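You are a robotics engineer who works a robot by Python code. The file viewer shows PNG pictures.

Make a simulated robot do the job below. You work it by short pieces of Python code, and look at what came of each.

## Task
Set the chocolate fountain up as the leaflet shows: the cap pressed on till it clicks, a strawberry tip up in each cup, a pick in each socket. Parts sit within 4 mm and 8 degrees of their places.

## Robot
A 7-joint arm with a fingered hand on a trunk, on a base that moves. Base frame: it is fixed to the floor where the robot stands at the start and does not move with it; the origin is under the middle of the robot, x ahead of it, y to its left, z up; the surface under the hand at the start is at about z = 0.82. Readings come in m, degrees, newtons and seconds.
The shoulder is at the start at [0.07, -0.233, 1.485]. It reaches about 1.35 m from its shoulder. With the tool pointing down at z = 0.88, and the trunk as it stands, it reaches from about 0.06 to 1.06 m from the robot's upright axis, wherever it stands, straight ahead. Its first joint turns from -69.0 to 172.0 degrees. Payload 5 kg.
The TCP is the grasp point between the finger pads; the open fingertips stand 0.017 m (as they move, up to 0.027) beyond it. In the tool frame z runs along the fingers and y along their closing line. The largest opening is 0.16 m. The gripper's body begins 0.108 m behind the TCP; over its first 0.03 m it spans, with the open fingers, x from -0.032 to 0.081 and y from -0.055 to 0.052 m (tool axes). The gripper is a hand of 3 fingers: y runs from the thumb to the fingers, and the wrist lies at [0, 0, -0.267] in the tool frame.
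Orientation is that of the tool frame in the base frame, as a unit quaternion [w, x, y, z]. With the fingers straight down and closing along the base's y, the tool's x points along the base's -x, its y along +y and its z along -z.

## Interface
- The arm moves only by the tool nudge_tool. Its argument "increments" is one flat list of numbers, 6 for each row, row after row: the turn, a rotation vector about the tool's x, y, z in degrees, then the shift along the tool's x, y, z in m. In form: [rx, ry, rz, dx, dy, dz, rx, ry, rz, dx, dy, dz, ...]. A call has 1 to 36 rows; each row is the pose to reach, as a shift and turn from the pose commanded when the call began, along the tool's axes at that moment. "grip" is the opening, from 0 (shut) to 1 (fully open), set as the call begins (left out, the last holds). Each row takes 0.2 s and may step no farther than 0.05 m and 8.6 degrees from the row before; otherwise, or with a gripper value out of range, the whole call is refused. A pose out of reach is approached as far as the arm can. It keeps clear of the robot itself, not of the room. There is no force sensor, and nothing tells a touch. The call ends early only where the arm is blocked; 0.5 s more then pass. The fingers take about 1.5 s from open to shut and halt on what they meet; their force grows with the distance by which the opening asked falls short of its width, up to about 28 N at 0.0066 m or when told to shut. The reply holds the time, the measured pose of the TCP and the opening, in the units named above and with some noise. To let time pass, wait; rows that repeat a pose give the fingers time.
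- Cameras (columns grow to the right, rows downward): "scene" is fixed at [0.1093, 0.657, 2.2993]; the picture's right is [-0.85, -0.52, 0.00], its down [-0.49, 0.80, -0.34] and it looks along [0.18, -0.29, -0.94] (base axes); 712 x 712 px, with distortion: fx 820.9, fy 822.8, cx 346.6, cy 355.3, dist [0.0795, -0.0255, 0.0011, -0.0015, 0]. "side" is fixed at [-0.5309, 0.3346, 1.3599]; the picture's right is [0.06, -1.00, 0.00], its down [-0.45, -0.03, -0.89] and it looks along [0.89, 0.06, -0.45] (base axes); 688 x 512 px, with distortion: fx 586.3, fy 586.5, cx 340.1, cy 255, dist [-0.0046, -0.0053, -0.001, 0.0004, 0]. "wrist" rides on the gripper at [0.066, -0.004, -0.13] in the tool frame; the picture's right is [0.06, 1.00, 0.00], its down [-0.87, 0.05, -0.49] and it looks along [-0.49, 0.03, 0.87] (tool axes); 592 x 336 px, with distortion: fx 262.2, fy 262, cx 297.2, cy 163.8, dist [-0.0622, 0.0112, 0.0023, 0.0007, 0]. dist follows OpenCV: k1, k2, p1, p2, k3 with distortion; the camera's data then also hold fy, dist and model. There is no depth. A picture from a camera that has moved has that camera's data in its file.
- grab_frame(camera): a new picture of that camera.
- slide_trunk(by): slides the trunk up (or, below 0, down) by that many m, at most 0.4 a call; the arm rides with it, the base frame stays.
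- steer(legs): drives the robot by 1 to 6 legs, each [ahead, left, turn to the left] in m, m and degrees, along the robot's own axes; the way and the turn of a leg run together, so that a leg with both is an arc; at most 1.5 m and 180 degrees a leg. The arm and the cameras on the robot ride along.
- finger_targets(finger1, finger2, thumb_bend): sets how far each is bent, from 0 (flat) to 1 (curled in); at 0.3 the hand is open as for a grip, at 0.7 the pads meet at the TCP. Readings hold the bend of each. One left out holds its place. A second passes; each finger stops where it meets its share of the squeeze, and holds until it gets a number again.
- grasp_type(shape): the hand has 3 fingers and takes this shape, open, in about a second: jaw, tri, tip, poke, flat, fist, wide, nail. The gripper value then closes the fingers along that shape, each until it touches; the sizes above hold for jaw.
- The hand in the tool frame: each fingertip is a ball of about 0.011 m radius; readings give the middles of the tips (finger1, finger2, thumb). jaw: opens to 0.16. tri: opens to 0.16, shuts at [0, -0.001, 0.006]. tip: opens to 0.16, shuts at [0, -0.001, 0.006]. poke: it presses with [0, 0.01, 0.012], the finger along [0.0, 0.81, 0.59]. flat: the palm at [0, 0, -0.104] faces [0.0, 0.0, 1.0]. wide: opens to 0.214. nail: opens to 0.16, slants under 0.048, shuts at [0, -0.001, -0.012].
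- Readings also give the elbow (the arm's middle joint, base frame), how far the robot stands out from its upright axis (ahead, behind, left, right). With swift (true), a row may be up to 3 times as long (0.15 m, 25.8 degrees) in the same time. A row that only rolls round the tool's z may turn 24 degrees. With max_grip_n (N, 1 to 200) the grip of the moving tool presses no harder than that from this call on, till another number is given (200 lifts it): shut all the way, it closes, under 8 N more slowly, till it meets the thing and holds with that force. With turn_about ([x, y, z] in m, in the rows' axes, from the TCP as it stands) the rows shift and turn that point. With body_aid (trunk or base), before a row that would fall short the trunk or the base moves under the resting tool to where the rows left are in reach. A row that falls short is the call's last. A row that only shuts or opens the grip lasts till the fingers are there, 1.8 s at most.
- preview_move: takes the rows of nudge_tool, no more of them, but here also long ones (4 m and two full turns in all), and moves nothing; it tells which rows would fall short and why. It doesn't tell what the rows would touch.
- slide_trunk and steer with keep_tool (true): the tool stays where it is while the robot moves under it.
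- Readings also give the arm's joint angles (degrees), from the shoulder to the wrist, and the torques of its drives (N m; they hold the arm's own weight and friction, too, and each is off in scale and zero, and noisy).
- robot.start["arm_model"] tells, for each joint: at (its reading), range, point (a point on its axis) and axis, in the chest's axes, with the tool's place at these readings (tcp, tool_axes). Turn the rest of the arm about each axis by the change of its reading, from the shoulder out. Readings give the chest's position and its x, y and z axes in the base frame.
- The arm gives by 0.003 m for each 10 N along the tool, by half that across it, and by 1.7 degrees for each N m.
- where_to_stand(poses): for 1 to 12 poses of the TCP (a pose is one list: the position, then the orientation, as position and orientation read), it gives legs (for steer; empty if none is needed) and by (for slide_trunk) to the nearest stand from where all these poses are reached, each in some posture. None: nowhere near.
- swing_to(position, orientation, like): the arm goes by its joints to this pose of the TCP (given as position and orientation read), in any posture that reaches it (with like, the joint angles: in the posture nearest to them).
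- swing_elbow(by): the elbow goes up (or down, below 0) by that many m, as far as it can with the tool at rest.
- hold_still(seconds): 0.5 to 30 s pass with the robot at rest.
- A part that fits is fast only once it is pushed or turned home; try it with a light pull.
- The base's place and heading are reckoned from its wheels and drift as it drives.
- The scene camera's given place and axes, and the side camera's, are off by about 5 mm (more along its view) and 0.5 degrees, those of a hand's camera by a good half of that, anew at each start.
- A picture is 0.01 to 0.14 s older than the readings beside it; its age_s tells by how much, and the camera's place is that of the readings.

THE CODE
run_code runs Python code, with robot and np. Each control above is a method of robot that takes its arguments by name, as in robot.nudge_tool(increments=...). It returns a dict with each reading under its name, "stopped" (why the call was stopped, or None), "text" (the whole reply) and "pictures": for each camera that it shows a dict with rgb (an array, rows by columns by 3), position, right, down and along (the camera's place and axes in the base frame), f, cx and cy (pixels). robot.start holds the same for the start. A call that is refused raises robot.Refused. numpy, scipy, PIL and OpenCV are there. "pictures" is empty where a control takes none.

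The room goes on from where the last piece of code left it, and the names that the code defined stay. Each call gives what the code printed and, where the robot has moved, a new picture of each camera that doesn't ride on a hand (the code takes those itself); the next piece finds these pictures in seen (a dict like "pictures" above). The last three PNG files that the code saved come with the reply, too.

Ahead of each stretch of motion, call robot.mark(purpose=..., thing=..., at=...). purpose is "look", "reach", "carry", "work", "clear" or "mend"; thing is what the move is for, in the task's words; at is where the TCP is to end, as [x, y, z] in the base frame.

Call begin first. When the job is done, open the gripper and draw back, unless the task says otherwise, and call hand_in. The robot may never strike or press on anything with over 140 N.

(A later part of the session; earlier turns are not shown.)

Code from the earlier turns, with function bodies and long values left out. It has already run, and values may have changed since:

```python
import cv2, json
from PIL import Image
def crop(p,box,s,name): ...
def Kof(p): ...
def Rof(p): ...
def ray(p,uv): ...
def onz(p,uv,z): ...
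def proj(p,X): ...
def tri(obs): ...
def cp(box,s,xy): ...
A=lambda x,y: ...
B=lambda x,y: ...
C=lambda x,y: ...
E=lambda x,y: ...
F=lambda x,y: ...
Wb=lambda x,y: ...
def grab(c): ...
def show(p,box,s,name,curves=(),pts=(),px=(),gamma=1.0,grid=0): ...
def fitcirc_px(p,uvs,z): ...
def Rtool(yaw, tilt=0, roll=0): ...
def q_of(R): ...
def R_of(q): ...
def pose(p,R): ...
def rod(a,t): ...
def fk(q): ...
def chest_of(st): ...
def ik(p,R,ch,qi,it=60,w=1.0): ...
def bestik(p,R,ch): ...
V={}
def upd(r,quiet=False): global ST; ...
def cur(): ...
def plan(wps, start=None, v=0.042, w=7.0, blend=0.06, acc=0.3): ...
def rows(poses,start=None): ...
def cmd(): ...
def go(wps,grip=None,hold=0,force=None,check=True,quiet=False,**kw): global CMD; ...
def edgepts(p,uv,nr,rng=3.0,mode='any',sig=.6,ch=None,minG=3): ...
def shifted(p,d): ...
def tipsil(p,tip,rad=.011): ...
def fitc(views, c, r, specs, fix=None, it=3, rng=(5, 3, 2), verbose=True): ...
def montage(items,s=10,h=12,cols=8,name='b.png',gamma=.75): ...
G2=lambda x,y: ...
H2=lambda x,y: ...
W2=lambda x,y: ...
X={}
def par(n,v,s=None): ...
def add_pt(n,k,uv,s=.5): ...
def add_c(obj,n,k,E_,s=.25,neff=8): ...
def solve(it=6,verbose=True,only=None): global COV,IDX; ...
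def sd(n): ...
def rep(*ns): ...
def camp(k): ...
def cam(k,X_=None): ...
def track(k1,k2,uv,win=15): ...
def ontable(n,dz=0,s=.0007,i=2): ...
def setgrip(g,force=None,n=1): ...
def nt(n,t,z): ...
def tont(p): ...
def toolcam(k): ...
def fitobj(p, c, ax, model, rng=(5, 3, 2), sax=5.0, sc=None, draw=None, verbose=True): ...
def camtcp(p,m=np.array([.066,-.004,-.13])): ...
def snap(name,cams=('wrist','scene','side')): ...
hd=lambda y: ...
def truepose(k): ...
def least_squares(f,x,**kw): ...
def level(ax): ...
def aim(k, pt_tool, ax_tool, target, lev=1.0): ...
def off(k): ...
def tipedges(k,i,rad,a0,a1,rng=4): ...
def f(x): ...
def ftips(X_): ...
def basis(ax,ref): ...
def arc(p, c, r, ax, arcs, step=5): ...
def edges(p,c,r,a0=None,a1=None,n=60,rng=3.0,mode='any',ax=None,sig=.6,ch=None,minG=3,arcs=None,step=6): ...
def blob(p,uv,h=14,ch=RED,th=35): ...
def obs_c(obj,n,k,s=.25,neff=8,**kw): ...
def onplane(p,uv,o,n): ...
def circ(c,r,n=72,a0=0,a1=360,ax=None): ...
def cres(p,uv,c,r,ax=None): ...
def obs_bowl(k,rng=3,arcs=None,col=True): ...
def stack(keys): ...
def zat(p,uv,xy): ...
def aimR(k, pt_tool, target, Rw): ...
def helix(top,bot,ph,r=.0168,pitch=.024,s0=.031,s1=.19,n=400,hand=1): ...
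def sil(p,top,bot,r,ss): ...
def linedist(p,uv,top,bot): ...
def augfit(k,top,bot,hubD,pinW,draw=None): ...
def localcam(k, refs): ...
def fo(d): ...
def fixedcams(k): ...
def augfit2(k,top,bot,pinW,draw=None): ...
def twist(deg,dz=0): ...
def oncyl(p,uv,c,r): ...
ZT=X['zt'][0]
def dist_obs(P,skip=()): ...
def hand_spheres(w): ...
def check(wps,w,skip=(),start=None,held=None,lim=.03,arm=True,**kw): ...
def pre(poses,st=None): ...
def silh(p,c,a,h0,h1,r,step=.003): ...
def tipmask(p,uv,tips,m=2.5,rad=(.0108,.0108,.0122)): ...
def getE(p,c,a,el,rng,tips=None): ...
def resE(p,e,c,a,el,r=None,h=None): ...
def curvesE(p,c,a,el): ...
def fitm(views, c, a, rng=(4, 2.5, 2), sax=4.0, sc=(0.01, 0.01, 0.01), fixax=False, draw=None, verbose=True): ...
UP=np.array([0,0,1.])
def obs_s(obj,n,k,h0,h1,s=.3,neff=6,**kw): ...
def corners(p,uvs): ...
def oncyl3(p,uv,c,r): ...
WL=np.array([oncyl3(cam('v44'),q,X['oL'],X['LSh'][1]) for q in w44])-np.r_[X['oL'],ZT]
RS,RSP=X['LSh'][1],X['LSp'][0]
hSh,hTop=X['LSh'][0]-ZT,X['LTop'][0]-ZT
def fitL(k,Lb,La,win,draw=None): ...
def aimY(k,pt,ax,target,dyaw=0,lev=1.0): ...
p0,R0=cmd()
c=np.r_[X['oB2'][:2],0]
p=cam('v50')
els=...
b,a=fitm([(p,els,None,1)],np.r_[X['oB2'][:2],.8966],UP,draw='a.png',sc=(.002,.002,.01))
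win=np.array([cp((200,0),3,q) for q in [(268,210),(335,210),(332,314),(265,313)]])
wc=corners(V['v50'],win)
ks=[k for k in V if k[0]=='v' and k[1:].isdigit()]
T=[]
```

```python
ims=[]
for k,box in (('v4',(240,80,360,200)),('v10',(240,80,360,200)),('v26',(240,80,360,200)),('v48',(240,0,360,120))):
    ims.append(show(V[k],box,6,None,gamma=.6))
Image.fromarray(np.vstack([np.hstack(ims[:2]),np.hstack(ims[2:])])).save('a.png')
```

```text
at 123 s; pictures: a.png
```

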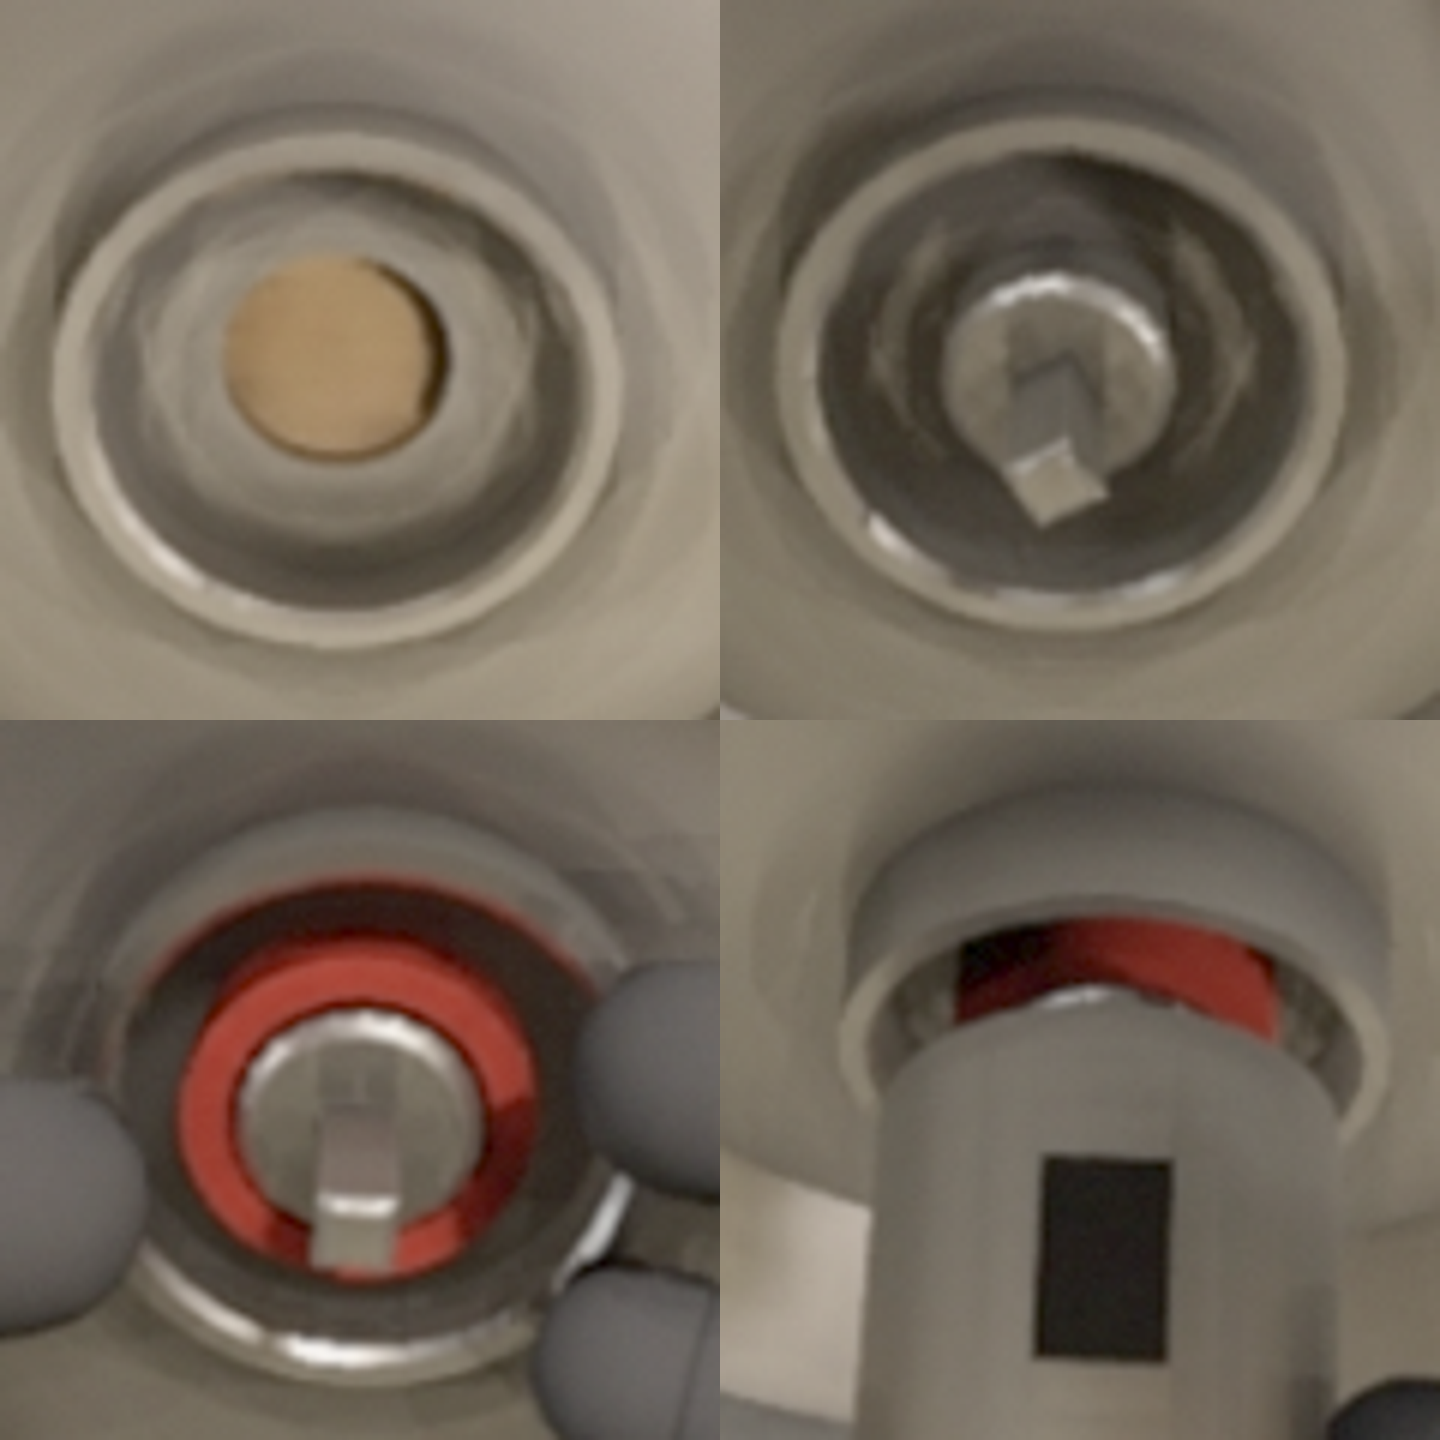

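```python
k='v50'
E1=obs_c('oB2','bColIn',k,arcs=[(-100,-60),(60,100)],rng=2.5,minG=2)
E2=obs_c('oB2','bFloor2',k,arcs=[(-110,-50),(50,110)],rng=2.5,minG=1.5)
E3=obs_c('oB2','bRim2',k,arcs=[(-100,100)],rng=3,mode='ridge',minG=2)
par('oL2',[.7005,.0095]); par('LSh2',[.9675,.0245],[.01,.0001]); par('LTop2',[.9905,.0205],[.01,.0001])
E4=obs_c('oL2','LSh2',k,arcs=[(-80,80)],rng=2,minG=2); E5=obs_s('oL2','LSh2',k,.915,.962,minG=2); E6=obs_c('oL2','LTop2',k,arcs=[(-80,-30),(30,80)],rng=2,minG=2)
solve()
print(X['e_v50'],X['oL2'],X['LSh2'],sd('LSh2'),X['LTop2'],X['bColIn'],X['bFloor2'])
p=cam(k); c=np.r_[X['oB2'],0]
show(p,(110,0,500,240),4,'a.png',px=np.vstack([E1,E2,E3,E4,E5,E6]),curves=[circ(c+[0,0,X[n][0]],X[n][1]) for n in('bColIn','bFloor2','bRim2')]+[circ(c+[0,0,X['bFloor2'][0]],.029)],gamma=.6)
print([oncyl3(p,q,X['oL2'],RS) for q in wc])
```

```text
cost 480.0 it 5
wrist [-0.8  2.2 -4.8] [-0.08 -0.13 -0.05] +- [0.3 0.3 0.3] [0.06 0.06 0.04]
scene [-0.2  1.5 -2.8] [-0.24 -0.12 -0.18] +- [2.9 2.5 1.2] [0.09 0.11 0.16]
side [-2.4  2.4 -4. ] [-0.44  0.1  -0.56] +- [3.1 2.1 2.3] [0.11 0.15 0.12]
bad []
[ 0.0001 -0.0002  0.0006  0.0009  0.0003  0.0001] [0.7012 0.0101] [0.9667 0.0245] [0.0004 0.0001] [0.9896 0.0205] [0.9068 0.0262] [0.8946 0.0653]
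[array([ 0.6849, -0.0082,  0.9099]), array([0.678 , 0.0022, 0.9102]), array([0.6781, 0.0018, 0.9298]), array([ 0.6847, -0.008 ,  0.9298])]
at 123 s; pictures: a.png
```

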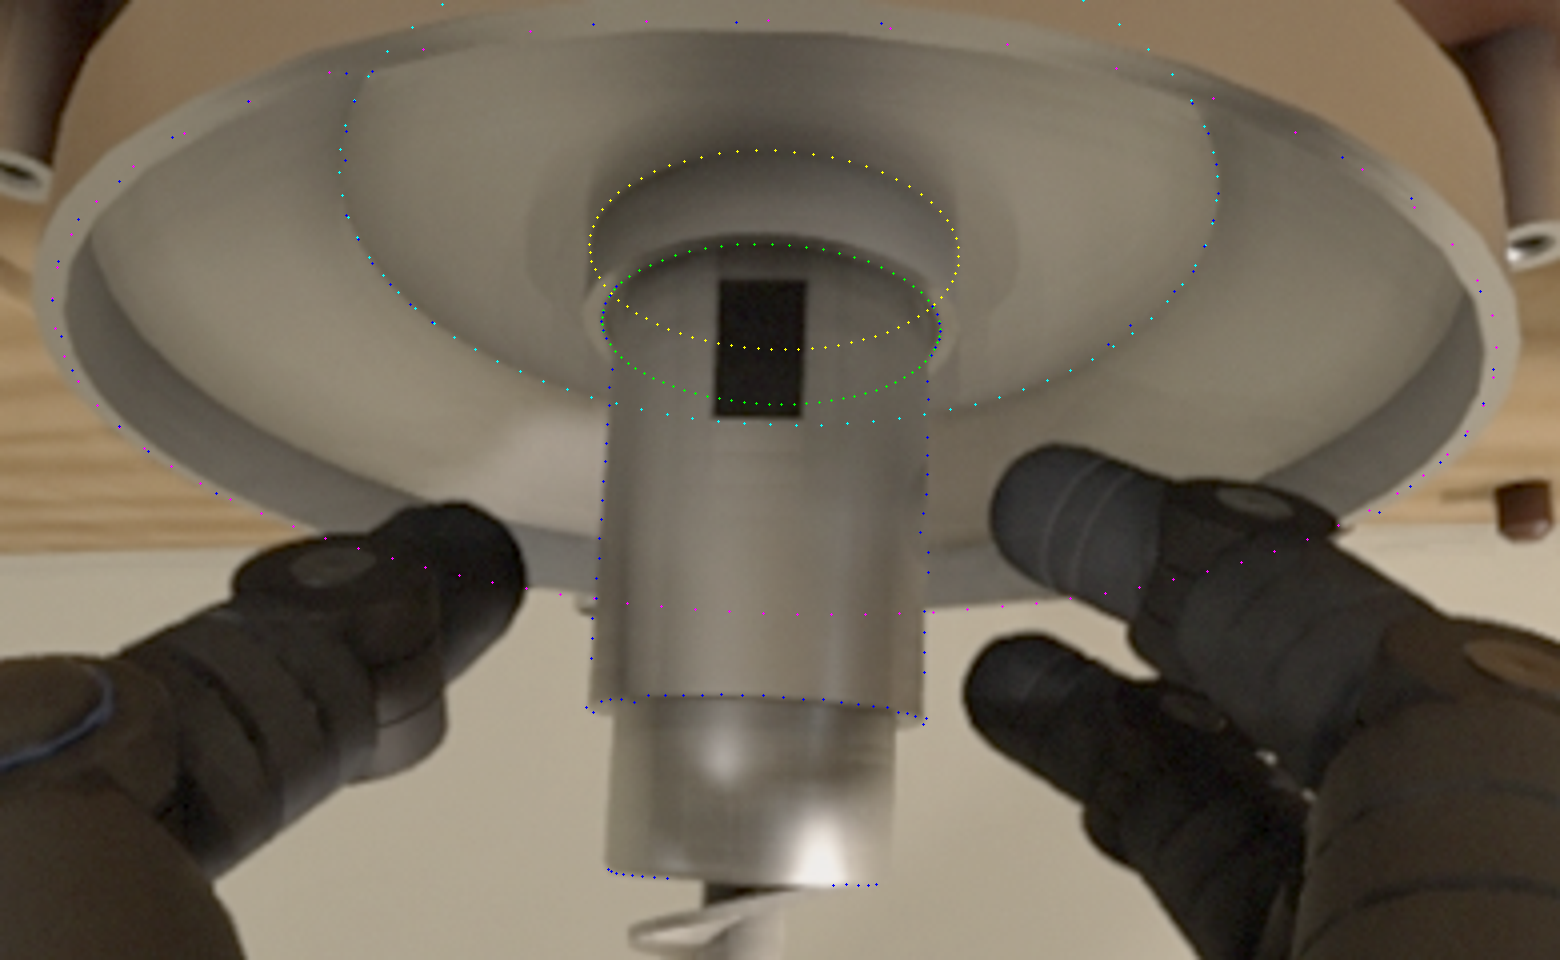

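```python
bt=np.array([.377,.146,.84]); ims=[]
for k in ['v1','v28','v38','v41','v42','v43','v50D','v50S']:
    p=cam(k); u=proj(p,bt); r=.09*p['f']/np.linalg.norm(bt-p['position']); 
    im=show(p,(u[0]-r,u[1]-r,u[0]+r,u[1]+r),400/(2*r),None,gamma=.7); im=cv2.resize(im,(400,400)); cv2.putText(im,k,(2,14),0,.5,(0,255,0),1); ims.append(im)
Image.fromarray(np.vstack([np.hstack(ims[:4]),np.hstack(ims[4:])])).save('a.png')
show(V['v50D'],(430,255,530,325),14,'b.png',gamma=.7,grid=10)
show(V['v1'],(300,0,592,250),5,'c.png',gamma=.8)
```

```text
at 123 s; pictures: a.png, b.png, c.png
```

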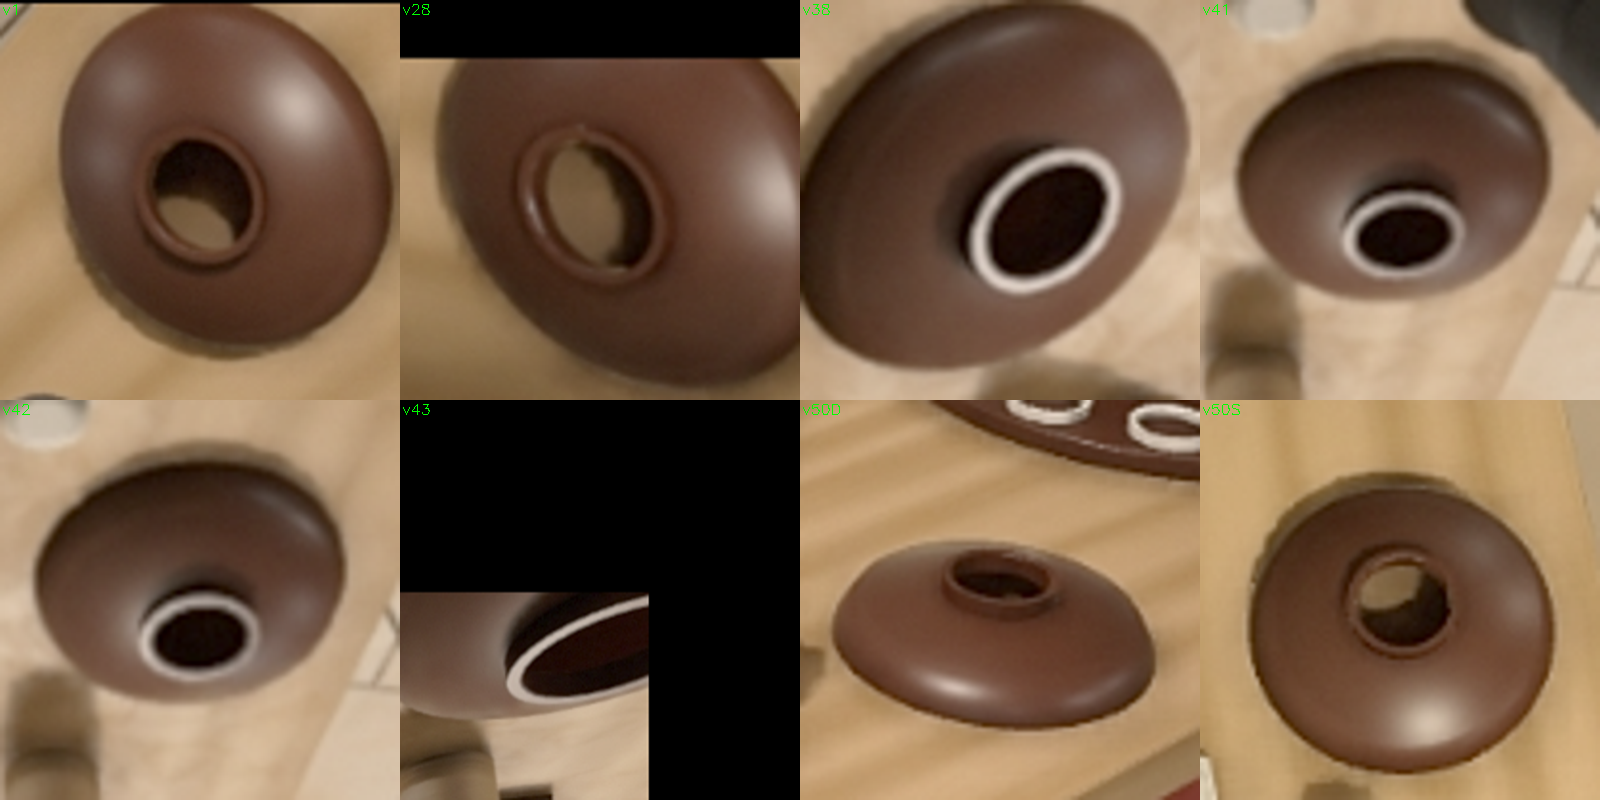

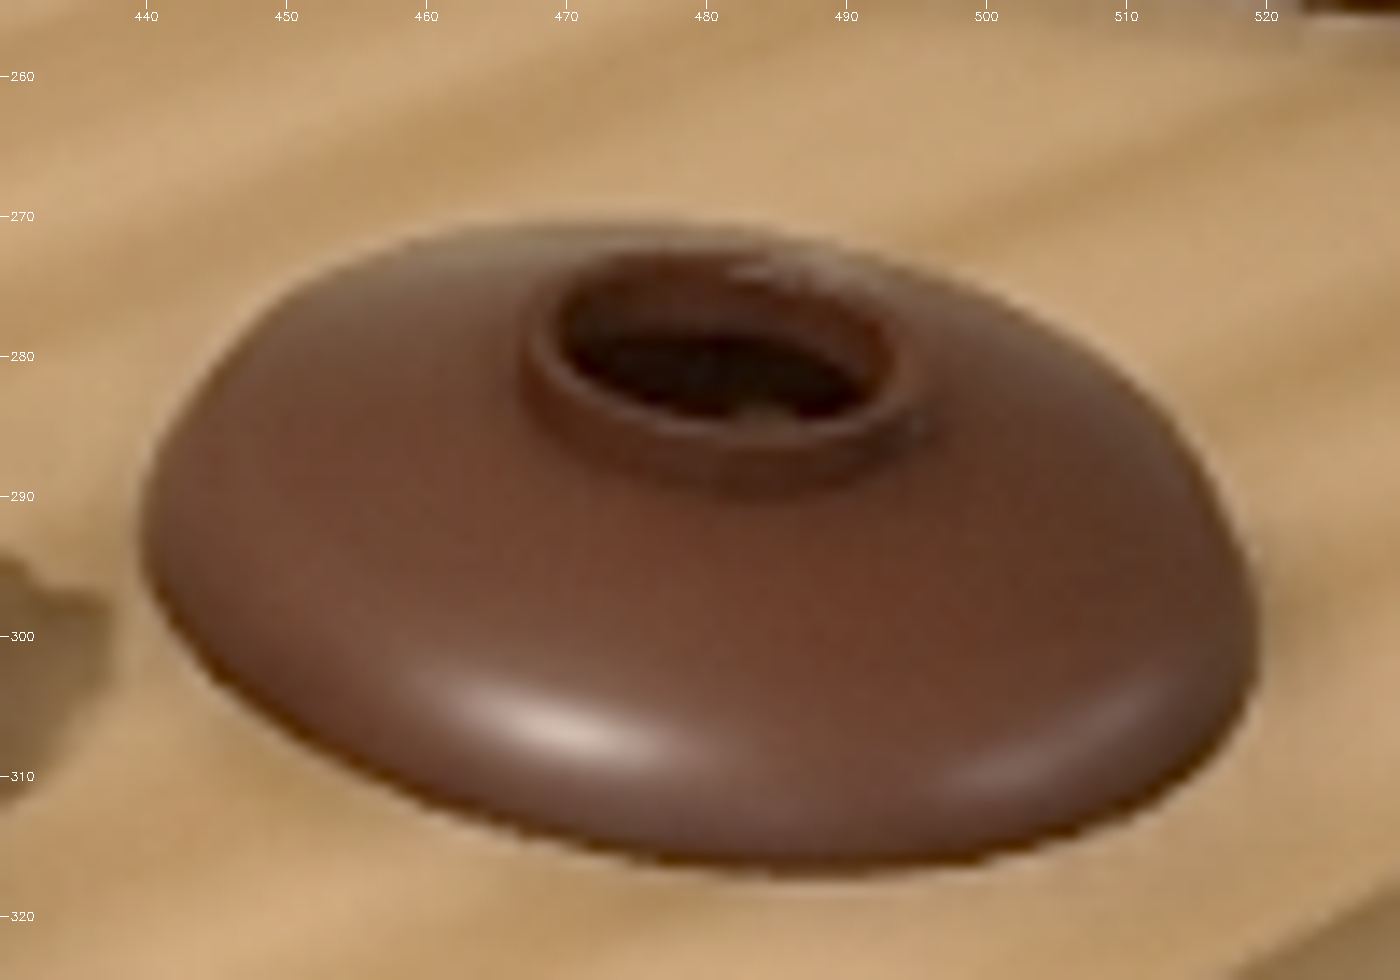

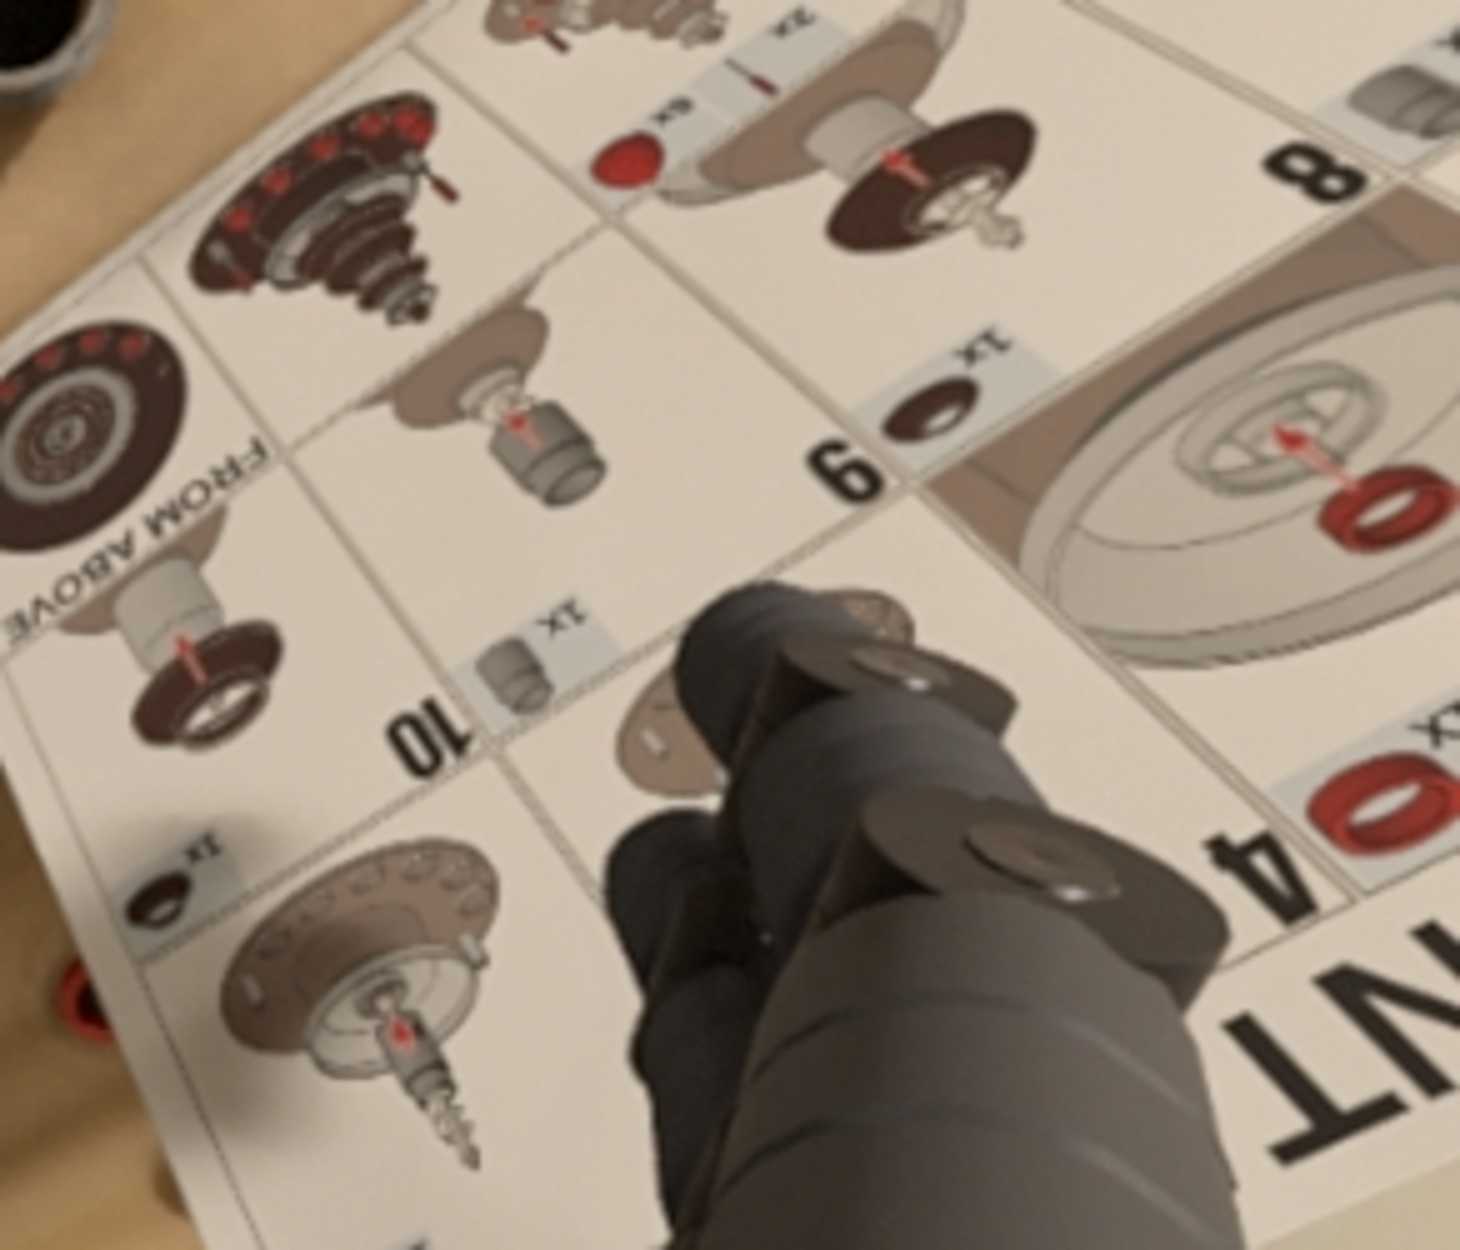

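```python
obs=[]
for k,xy in [('v1',(201,200)),('v28',(595-400,203)),('v38',(1045-800,220)),('v41',(1402-1200,233)),('v42',(198,636-400)),('v50D',(1000-800,576-400)),('v50S',(1400-1200,600-400))]:
    p=cam(k); u=proj(p,bt); r=.09*p['f']/np.linalg.norm(bt-p['position']); b=[int(round(x)) for x in (u[0]-r,u[1]-r,u[0]+r,u[1]+r)]
    obs.append((p,np.array([b[0]+xy[0]*(b[2]-b[0])/400-.5,b[1]+xy[1]*(b[3]-b[1])/400-.5])))
c,e=tri(obs); print(c,e)
par('oT1',c[:2]); par('T1top',[c[2],.0235]); par('T1rim',[ZT+.001,.069],[.002,.01]); par('T1out',[c[2],.0255]); par('T1in',[c[2],.0215])
for it in range(2):
    EE={}
    for k in ['v38','v39','v41','v42']:
        EE[k]=obs_c('oT1','T1top',k,mode='ridge',rng=3,minG=20)
    EE['v43']=np.vstack([obs_c('oT1','T1top','v43',mode='ridge',rng=4,minG=20,step=3)])
    for k,a in [('v1',[(-100,100)]),('v38',[(-70,70)]),('v41',[(-70,70)]),('v42',[(-70,70)]),('v50D',[(-70,70)]),('v50S',[(-120,120)]),('v28',[(-80,80)])]:
        e=obs_c('oT1','T1rim',k,rng=3,arcs=a,mode='out',ch=(.3,.6,.1)); EE[k]=np.vstack([EE.get(k,np.zeros((0,2))),e])
    solve(verbose=it)
print(X['oT1'],sd('oT1'),X['T1top'],sd('T1top'),X['T1rim'])
ims=[]
for k in ['v1','v28','v38','v41','v42','v43','v50D','v50S']:
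    p=cam(k); u=proj(p,bt); r=.09*p['f']/np.linalg.norm(bt-p['position']); c=np.r_[X['oT1'],0]
    im=show(p,(u[0]-r,u[1]-r,u[0]+r,u[1]+r),400/(2*r),None,gamma=.7,px=EE.get(k,[]),curves=[circ(c+[0,0,X[n][0]],X[n][1],40) for n in('T1top','T1rim')]); im=cv2.resize(im,(400,400)); cv2.putText(im,k,(2,14),0,.5,(0,255,0),1); ims.append(im)
Image.fromarray(np.vstack([np.hstack(ims[:4]),np.hstack(ims[4:])])).save('a.png')
```

```text
[0.3741 0.1499 0.8535] [0.001, 0.0022, 0.002, 0.0011, 0.0013, 0.0011, 0.0014]
cost 527.5 it 4
wrist [-0.7  2.2 -4.7] [-0.09 -0.13 -0.06] +- [0.3 0.3 0.3] [0.05 0.05 0.04]
scene [-0.6  1.1 -2.9] [-0.25 -0.1  -0.19] +- [2.8 2.4 1.2] [0.09 0.1  0.16]
side [-2.6  2.5 -2.7] [-0.43  0.11 -0.56] +- [3.1 1.8 2. ] [0.1  0.15 0.12]
bad []
[0.3733 0.1498] [0.0003 0.0003] [0.8555 0.0233] [0.0004 0.0001] [0.8215 0.0697]
at 123 s; pictures: a.png
```

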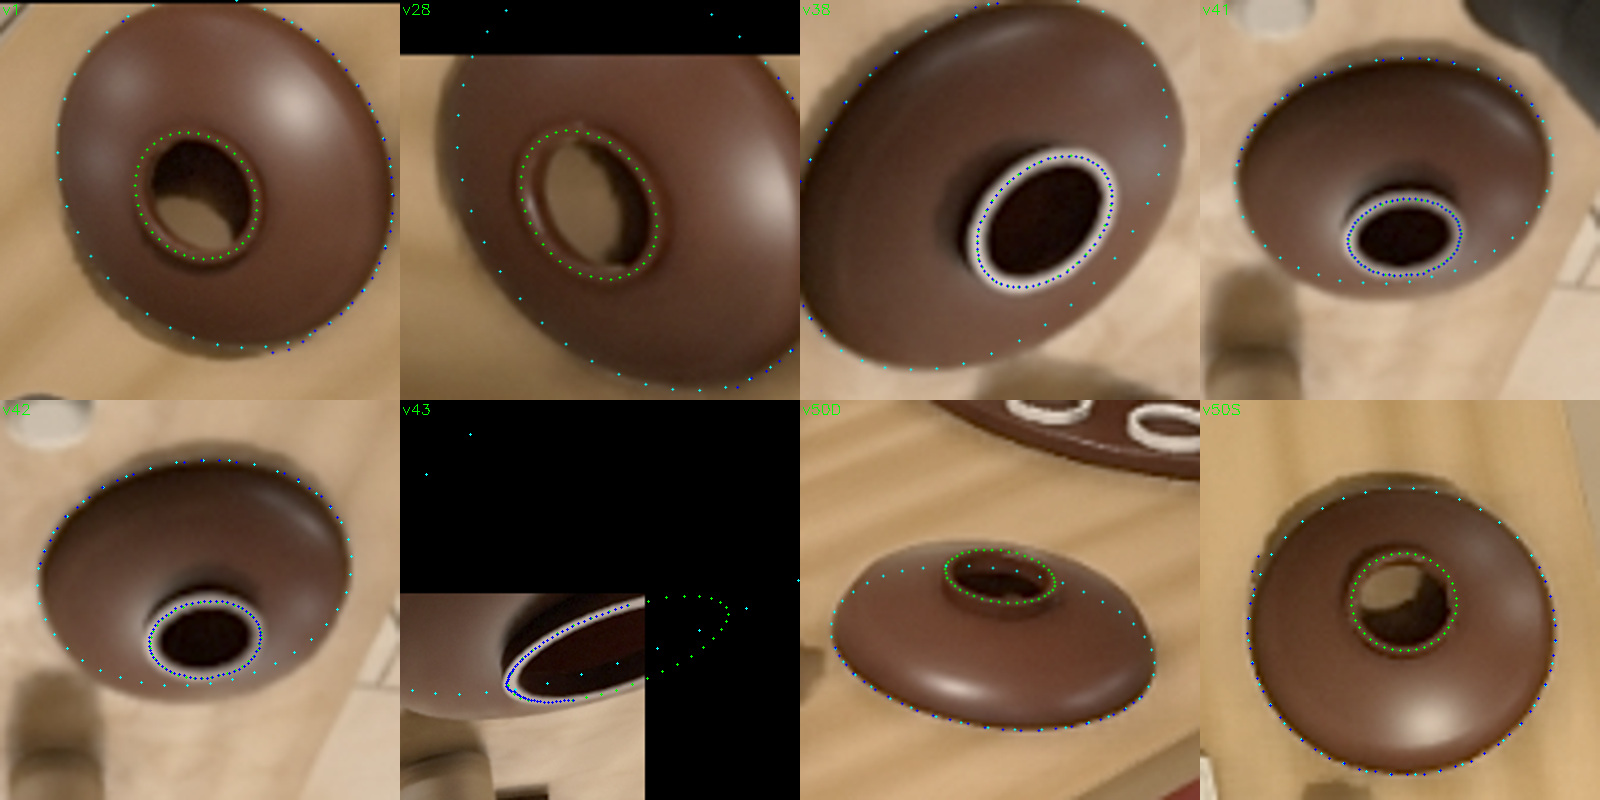

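```python
c=np.r_[X['oT1'],0]
# collar radii
for nm,mode,r in (('in','out',.0215),('out','in',.025)):
    for k in ('v43','v38'):
        p=cam(k); e=edges(p,c+[0,0,.8555],r,rng=1.5 if k=='v38' else 2.5,mode=mode,minG=8,step=3,arcs=[(50,130),(230,310)]); q=onz(p,e,.8555); print(nm,k,len(e),np.median(np.linalg.norm(q[:,:2]-c[:2],axis=1)))
# silhouette hull: for each silhouette ray, r(z) upper bound
import matplotlib; matplotlib.use('Agg'); import matplotlib.pyplot as plt
zs=np.linspace(ZT,.858,73); plt.figure(figsize=(12,7))
for k in ('v50D','v38','v41','v43','v44'):
    p=cam(k); u0=proj(p,c+[0,0,.835]); rim=proj(p,np.vstack([circ(c+[0,0,z],r,90) for z,r in((ZT,.0697),(.83,.066),(.838,.055),(.843,.045),(.848,.026))]))
    from scipy.spatial import ConvexHull
    ok=np.isfinite(rim).all(1)&(np.abs(rim)<1500).all(1); rim=rim[ok]
    h=rim[ConvexHull(rim).vertices]; h=np.vstack([h,h[:1]]); s=np.r_[0,np.cumsum(np.linalg.norm(np.diff(h,axis=0),axis=1))]; t=np.arange(0,s[-1],2.); uv=np.c_[np.interp(t,s,h[:,0]),np.interp(t,s,h[:,1])]
    tg=np.roll(uv,-1,0)-np.roll(uv,1,0); tg/=np.linalg.norm(tg,axis=1)[:,None]; nr=np.c_[tg[:,1],-tg[:,0]]
    e=edgepts(p,uv,nr,4 if k!='v43' else 7,'out',ch=(0,1,0),minG=5)
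    if not len(e): continue
    rr=np.array([np.linalg.norm(onz(p,e,z)[:,:2]-c[:2],axis=1) for z in zs])
    plt.plot(np.percentile(rr,3,axis=1)*1000,(zs-ZT)*1000,label=k)
plt.legend(); plt.grid(); plt.axis('equal'); plt.xlim(0,80); plt.savefig('a.png')
p=cam('v43'); show(p,(470,0,592,70),12,'b.png',gamma=.55,curves=[circ(c+[0,0,.8555],.025,90),circ(c+[0,0,.8485],.025,90),circ(c+[0,0,.8555],.0215,90),circ(c+[0,0,.8465],.0215,90)])
p=cam('v50D'); show(p,(430,255,530,325),14,'c.png',gamma=.6,curves=[circ(c+[0,0,.8555],.025,90),circ(c+[0,0,.8485],.025,90),circ(c+[0,0,.8555],.0215,90),circ(c+[0,0,.8465],.0215,90)])
```

```text
in v43 27 0.02103292628164311
in v38 54 0.02088266507716066
out v43 27 0.024611251117124287
out v38 54 0.02523004435991901
Traceback (most recent call last):
  File "code99", line 7, in <module>
    import matplotlib; matplotlib.use('Agg'); import matplotlib.pyplot as plt
    ^^^^^^^^^^^^^^^^^
ModuleNotFoundError: No module named 'matplotlib'
at 123 s; pictures: none, as the robot has not moved
```

```python
from scipy.spatial import ConvexHull
zs=ZT+np.arange(0,.034,.002); np.set_printoptions(linewidth=200)
print(((zs-ZT)*1000).round(0))
for k in ('v50D','v38','v41','v43'):
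    p=cam(k); rim=proj(p,np.vstack([circ(c+[0,0,z],r,90) for z,r in((ZT,.0697),(.83,.066),(.838,.055),(.843,.045),(.848,.026))]))
    ok=np.isfinite(rim).all(1)&(np.abs(rim)<1500).all(1); rim=rim[ok]
    h=rim[ConvexHull(rim).vertices]; h=np.vstack([h,h[:1]]); s=np.r_[0,np.cumsum(np.linalg.norm(np.diff(h,axis=0),axis=1))]; t=np.arange(0,s[-1],2.); uv=np.c_[np.interp(t,s,h[:,0]),np.interp(t,s,h[:,1])]
    tg=np.roll(uv,-1,0)-np.roll(uv,1,0); tg/=np.linalg.norm(tg,axis=1)[:,None]; nr=np.c_[tg[:,1],-tg[:,0]]
    e=edgepts(p,uv,nr,4 if k!='v43' else 7,'out',ch=(0,1,0),minG=5)
    if not len(e): continue
    rr=np.array([np.linalg.norm(onz(p,e,z)[:,:2]-c[:2],axis=1) for z in zs])
    print(k,(np.percentile(rr,3,axis=1)*1000).round(1))
p=cam('v43'); show(p,(470,0,592,70),12,'b.png',gamma=.55,curves=[circ(c+[0,0,.8555],.025,90),circ(c+[0,0,.8485],.025,90),circ(c+[0,0,.8555],.021,90),circ(c+[0,0,.8465],.021,90)])
p=cam('v50D'); show(p,(430,255,530,325),14,'c.png',gamma=.6,curves=[circ(c+[0,0,.8555],.025,90),circ(c+[0,0,.8485],.025,90),circ(c+[0,0,.8555],.021,90),circ(c+[0,0,.8465],.021,90)])
```

```text
[ 0.  2.  4.  6.  8. 10. 12. 14. 16. 18. 20. 22. 24. 26. 28. 30. 32.]
v50D [69.3 69.4 68.7 68.1 66.8 65.7 63.7 59.9 56.1 52.4 48.6 44.8 41.1 37.3 33.6 29.8 26.1]
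v38 [69.2 68.9 68.5 67.8 66.8 65.8 64.5 63.2 61.9 60.4 58.4 56.3 54.2 52.1 50.  47.9 45.7]
v41 [69.  68.7 68.3 67.6 66.6 65.4 64.3 63.1 61.6 59.1 56.6 54.1 51.7 49.2 46.8 44.4 42. ]
v43 [69.  68.8 68.4 67.  63.3 59.6 55.9 52.2 48.6 45.  41.4 38.  34.5 31.2 28.1 25.1 22.4]
at 123 s; pictures: b.png, c.png
```

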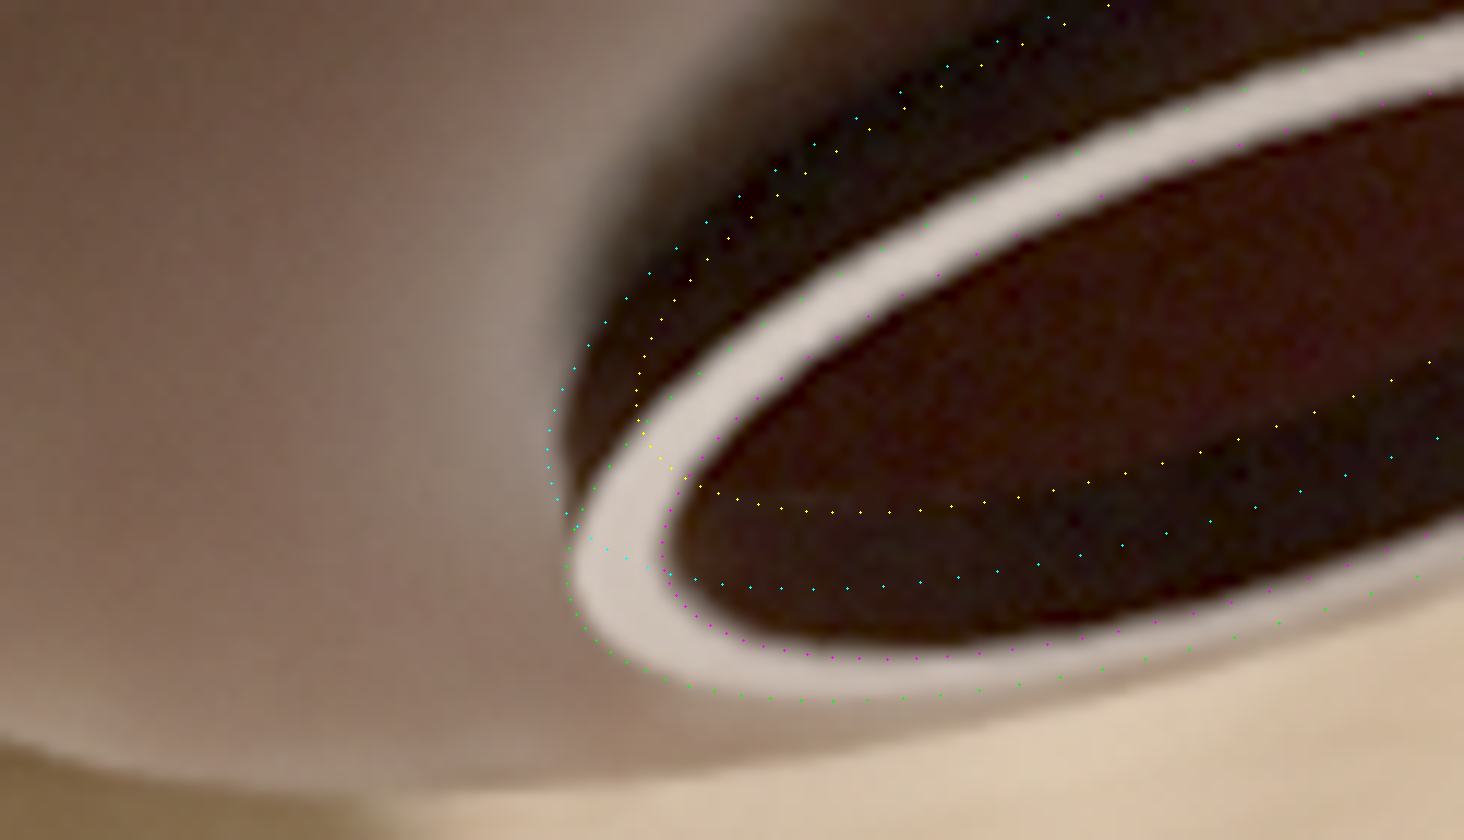

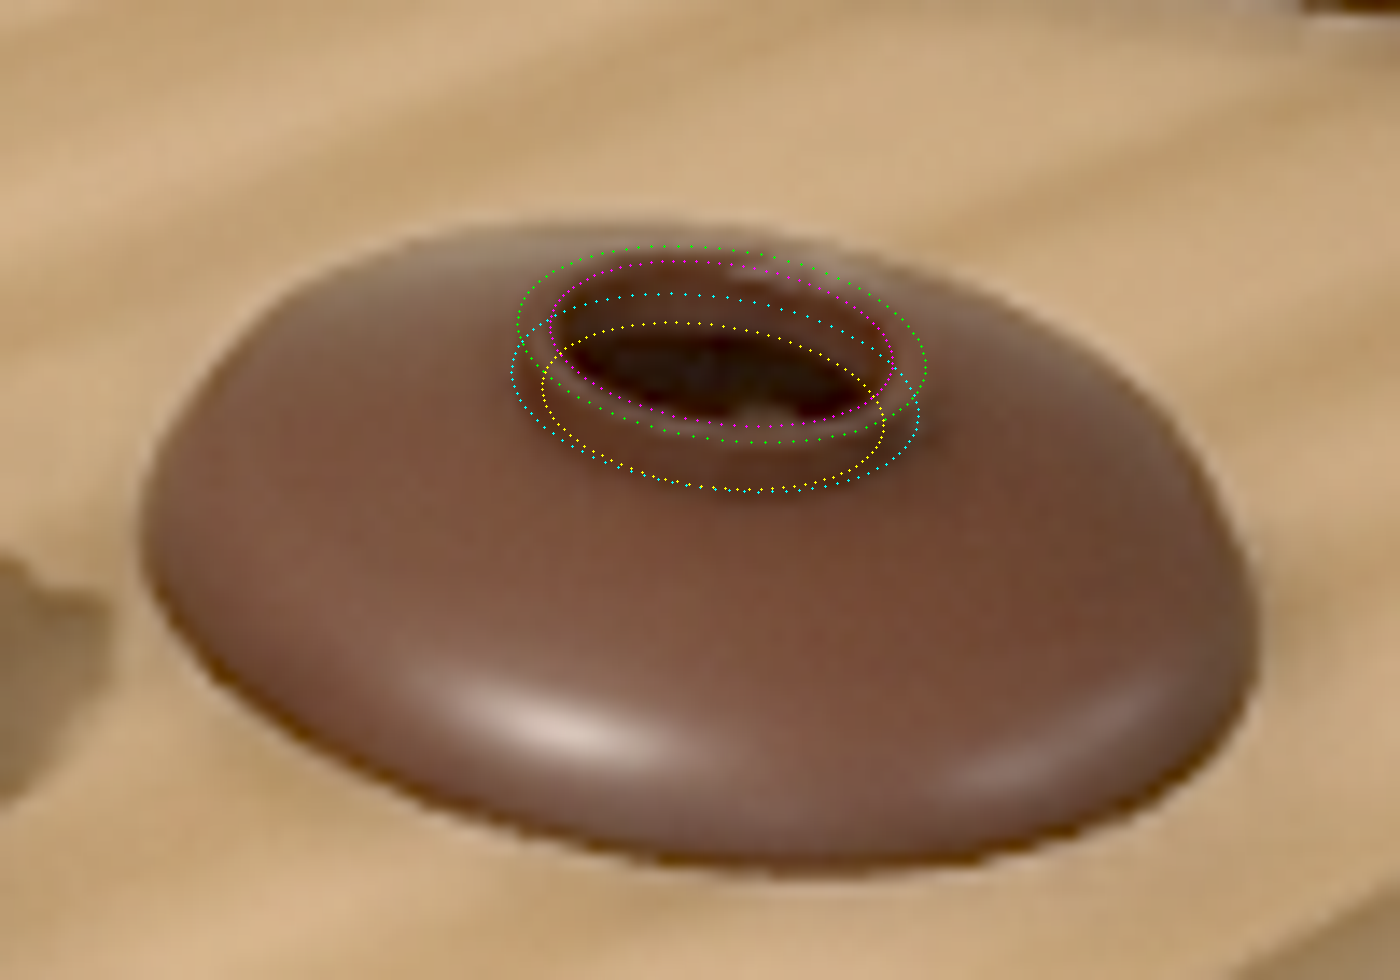

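```python
for k in ['v12','v13','v14','v15','v16','v19','v20','v21','v22','v23','v44','v45','v46','v48','v49']:
    tp,R=truepose(k); st=V[k]['st']; T=tp+R.apply(st['fingertips'])
    print(k,st['shape'],'w',st['width'],'bend',st['bend'],'tcp-ZT %.4f'%(tp[2]-ZT),'cmd %.4f'%(V[k]['cmd'][0][2]-ZT),'off',(off(k)*1000).round(1),'tips h',((T[:,2]-ZT)*1000).round(1),np.array(st['fingertips'])[:,1:].ravel())
ims=[show(V[k],(190,70,420,200),3.4,None,gamma=.5) for k in ('v13','v15','v20','v22','v44','v50')]
Image.fromarray(np.vstack([np.hstack(ims[i:i+2]) for i in (0,2,4)])).save('a.png')
```

```text
v12 jaw w 0.0638 bend [0.54, 0.54, 0.54] tcp-ZT 0.0835 cmd 0.0828 off [-1.   0.9  0.7] tips h [77.9 77.1 78.7] [ 0.0422  0.0056  0.0415  0.0063 -0.0441  0.0049]
v13 jaw w 0.0528 bend [0.57, 0.57, 0.57] tcp-ZT 0.0164 cmd 0.0144 off [-2.5  0.4  2. ] tips h [ 9.3  9.7 11.6] [ 0.037   0.0071  0.0369  0.0066 -0.038   0.0048]
v14 jaw w 0.0395 bend [0.59, 0.59, 0.61] tcp-ZT 0.0174 cmd 0.0144 off [-1.7  1.   3. ] tips h [10.6 10.3 11.9] [ 0.0317  0.0068  0.0324  0.0072 -0.0307  0.0055]
v15 jaw w 0.0234 bend [0.64, 0.64, 0.64] tcp-ZT 0.0171 cmd 0.0164 off [-1.4  0.5  0.7] tips h [10.6 10.7 12.8] [ 0.023   0.0064  0.0231  0.0063 -0.0225  0.0044]
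v16 jaw w 0.0234 bend [0.64, 0.64, 0.64] tcp-ZT 0.0894 cmd 0.0878 off [-0.6  0.5  1.6] tips h [82.9 83.7 83.9] [ 0.023   0.0064  0.0225  0.0056 -0.0218  0.0055]
v19 nail w 0.0641 bend [0.61, 0.61, 0.5] tcp-ZT 0.0435 cmd 0.0421 off [-1.8 -0.3  1.4] tips h [52.4 52.5 39.7] [ 0.0349 -0.0088  0.0339 -0.009  -0.0499  0.0037]
v20 nail w 0.0467 bend [0.63, 0.63, 0.5] tcp-ZT 0.0435 cmd 0.0421 off [-1.8 -0.4  1.5] tips h [56.1 56.1 54.4] [ 0.0321 -0.0125  0.0322 -0.0126 -0.0363 -0.0109]
v21 nail w 0.0479 bend [0.63, 0.63, 0.5] tcp-ZT 0.0008 cmd 0.0001 off [-1.2  0.   0.6] tips h [11.8 12.  13.9] [ 0.0335 -0.0111  0.0346 -0.0113 -0.0348 -0.0131]
v22 nail w 0.0228 bend [0.7, 0.7, 0.53] tcp-ZT 0.0002 cmd 0.0001 off [-0.8 -1.4  0.1] tips h [12.2 11.8 14.1] [ 0.0215 -0.012   0.0211 -0.0116 -0.0253 -0.0139]
v23 nail w 0.0218 bend [0.7, 0.7, 0.54] tcp-ZT 0.0369 cmd 0.0351 off [-0.5  0.8  1.7] tips h [48.  47.8 50.3] [ 0.0214 -0.0113  0.0211 -0.011  -0.0257 -0.0133]
v44 jaw w 0.0798 bend [0.5, 0.5, 0.5] tcp-ZT 0.0536 cmd 0.0524 off [-2.3 -1.1  1.3] tips h [38.3 61.1 50.5] [ 0.0502  0.0063  0.05    0.0063 -0.0511  0.0048]
v45 jaw w 0.0421 bend [0.59, 0.59, 0.6] tcp-ZT 0.0532 cmd 0.0524 off [-2.  -1.5  0.9] tips h [38.7 60.9 50. ] [ 0.032   0.0054  0.0317  0.0059 -0.0315  0.0046]
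v46 jaw w 0.0422 bend [0.59, 0.59, 0.6] tcp-ZT 0.3747 cmd 0.3731 off [-1.2  0.8  1.5] tips h [360.1 382.3 371.5] [ 0.032   0.0054  0.0317  0.0059 -0.0315  0.0046]
v48 jaw w 0.042 bend [0.59, 0.59, 0.6] tcp-ZT 0.1461 cmd 0.1439 off [-1.2  0.3  2.1] tips h [131.4 153.9 143. ] [ 0.032   0.0054  0.0317  0.0059 -0.0315  0.0046]
v49 jaw w 0.0424 bend [0.6, 0.6, 0.6] tcp-ZT 0.1294 cmd 0.1233 off [-2.8 -0.3  6.1] tips h [114.7 137.6 126. ] [ 0.0299  0.0048  0.0317  0.0059 -0.0315  0.0046]
at 123 s; pictures: a.png
```

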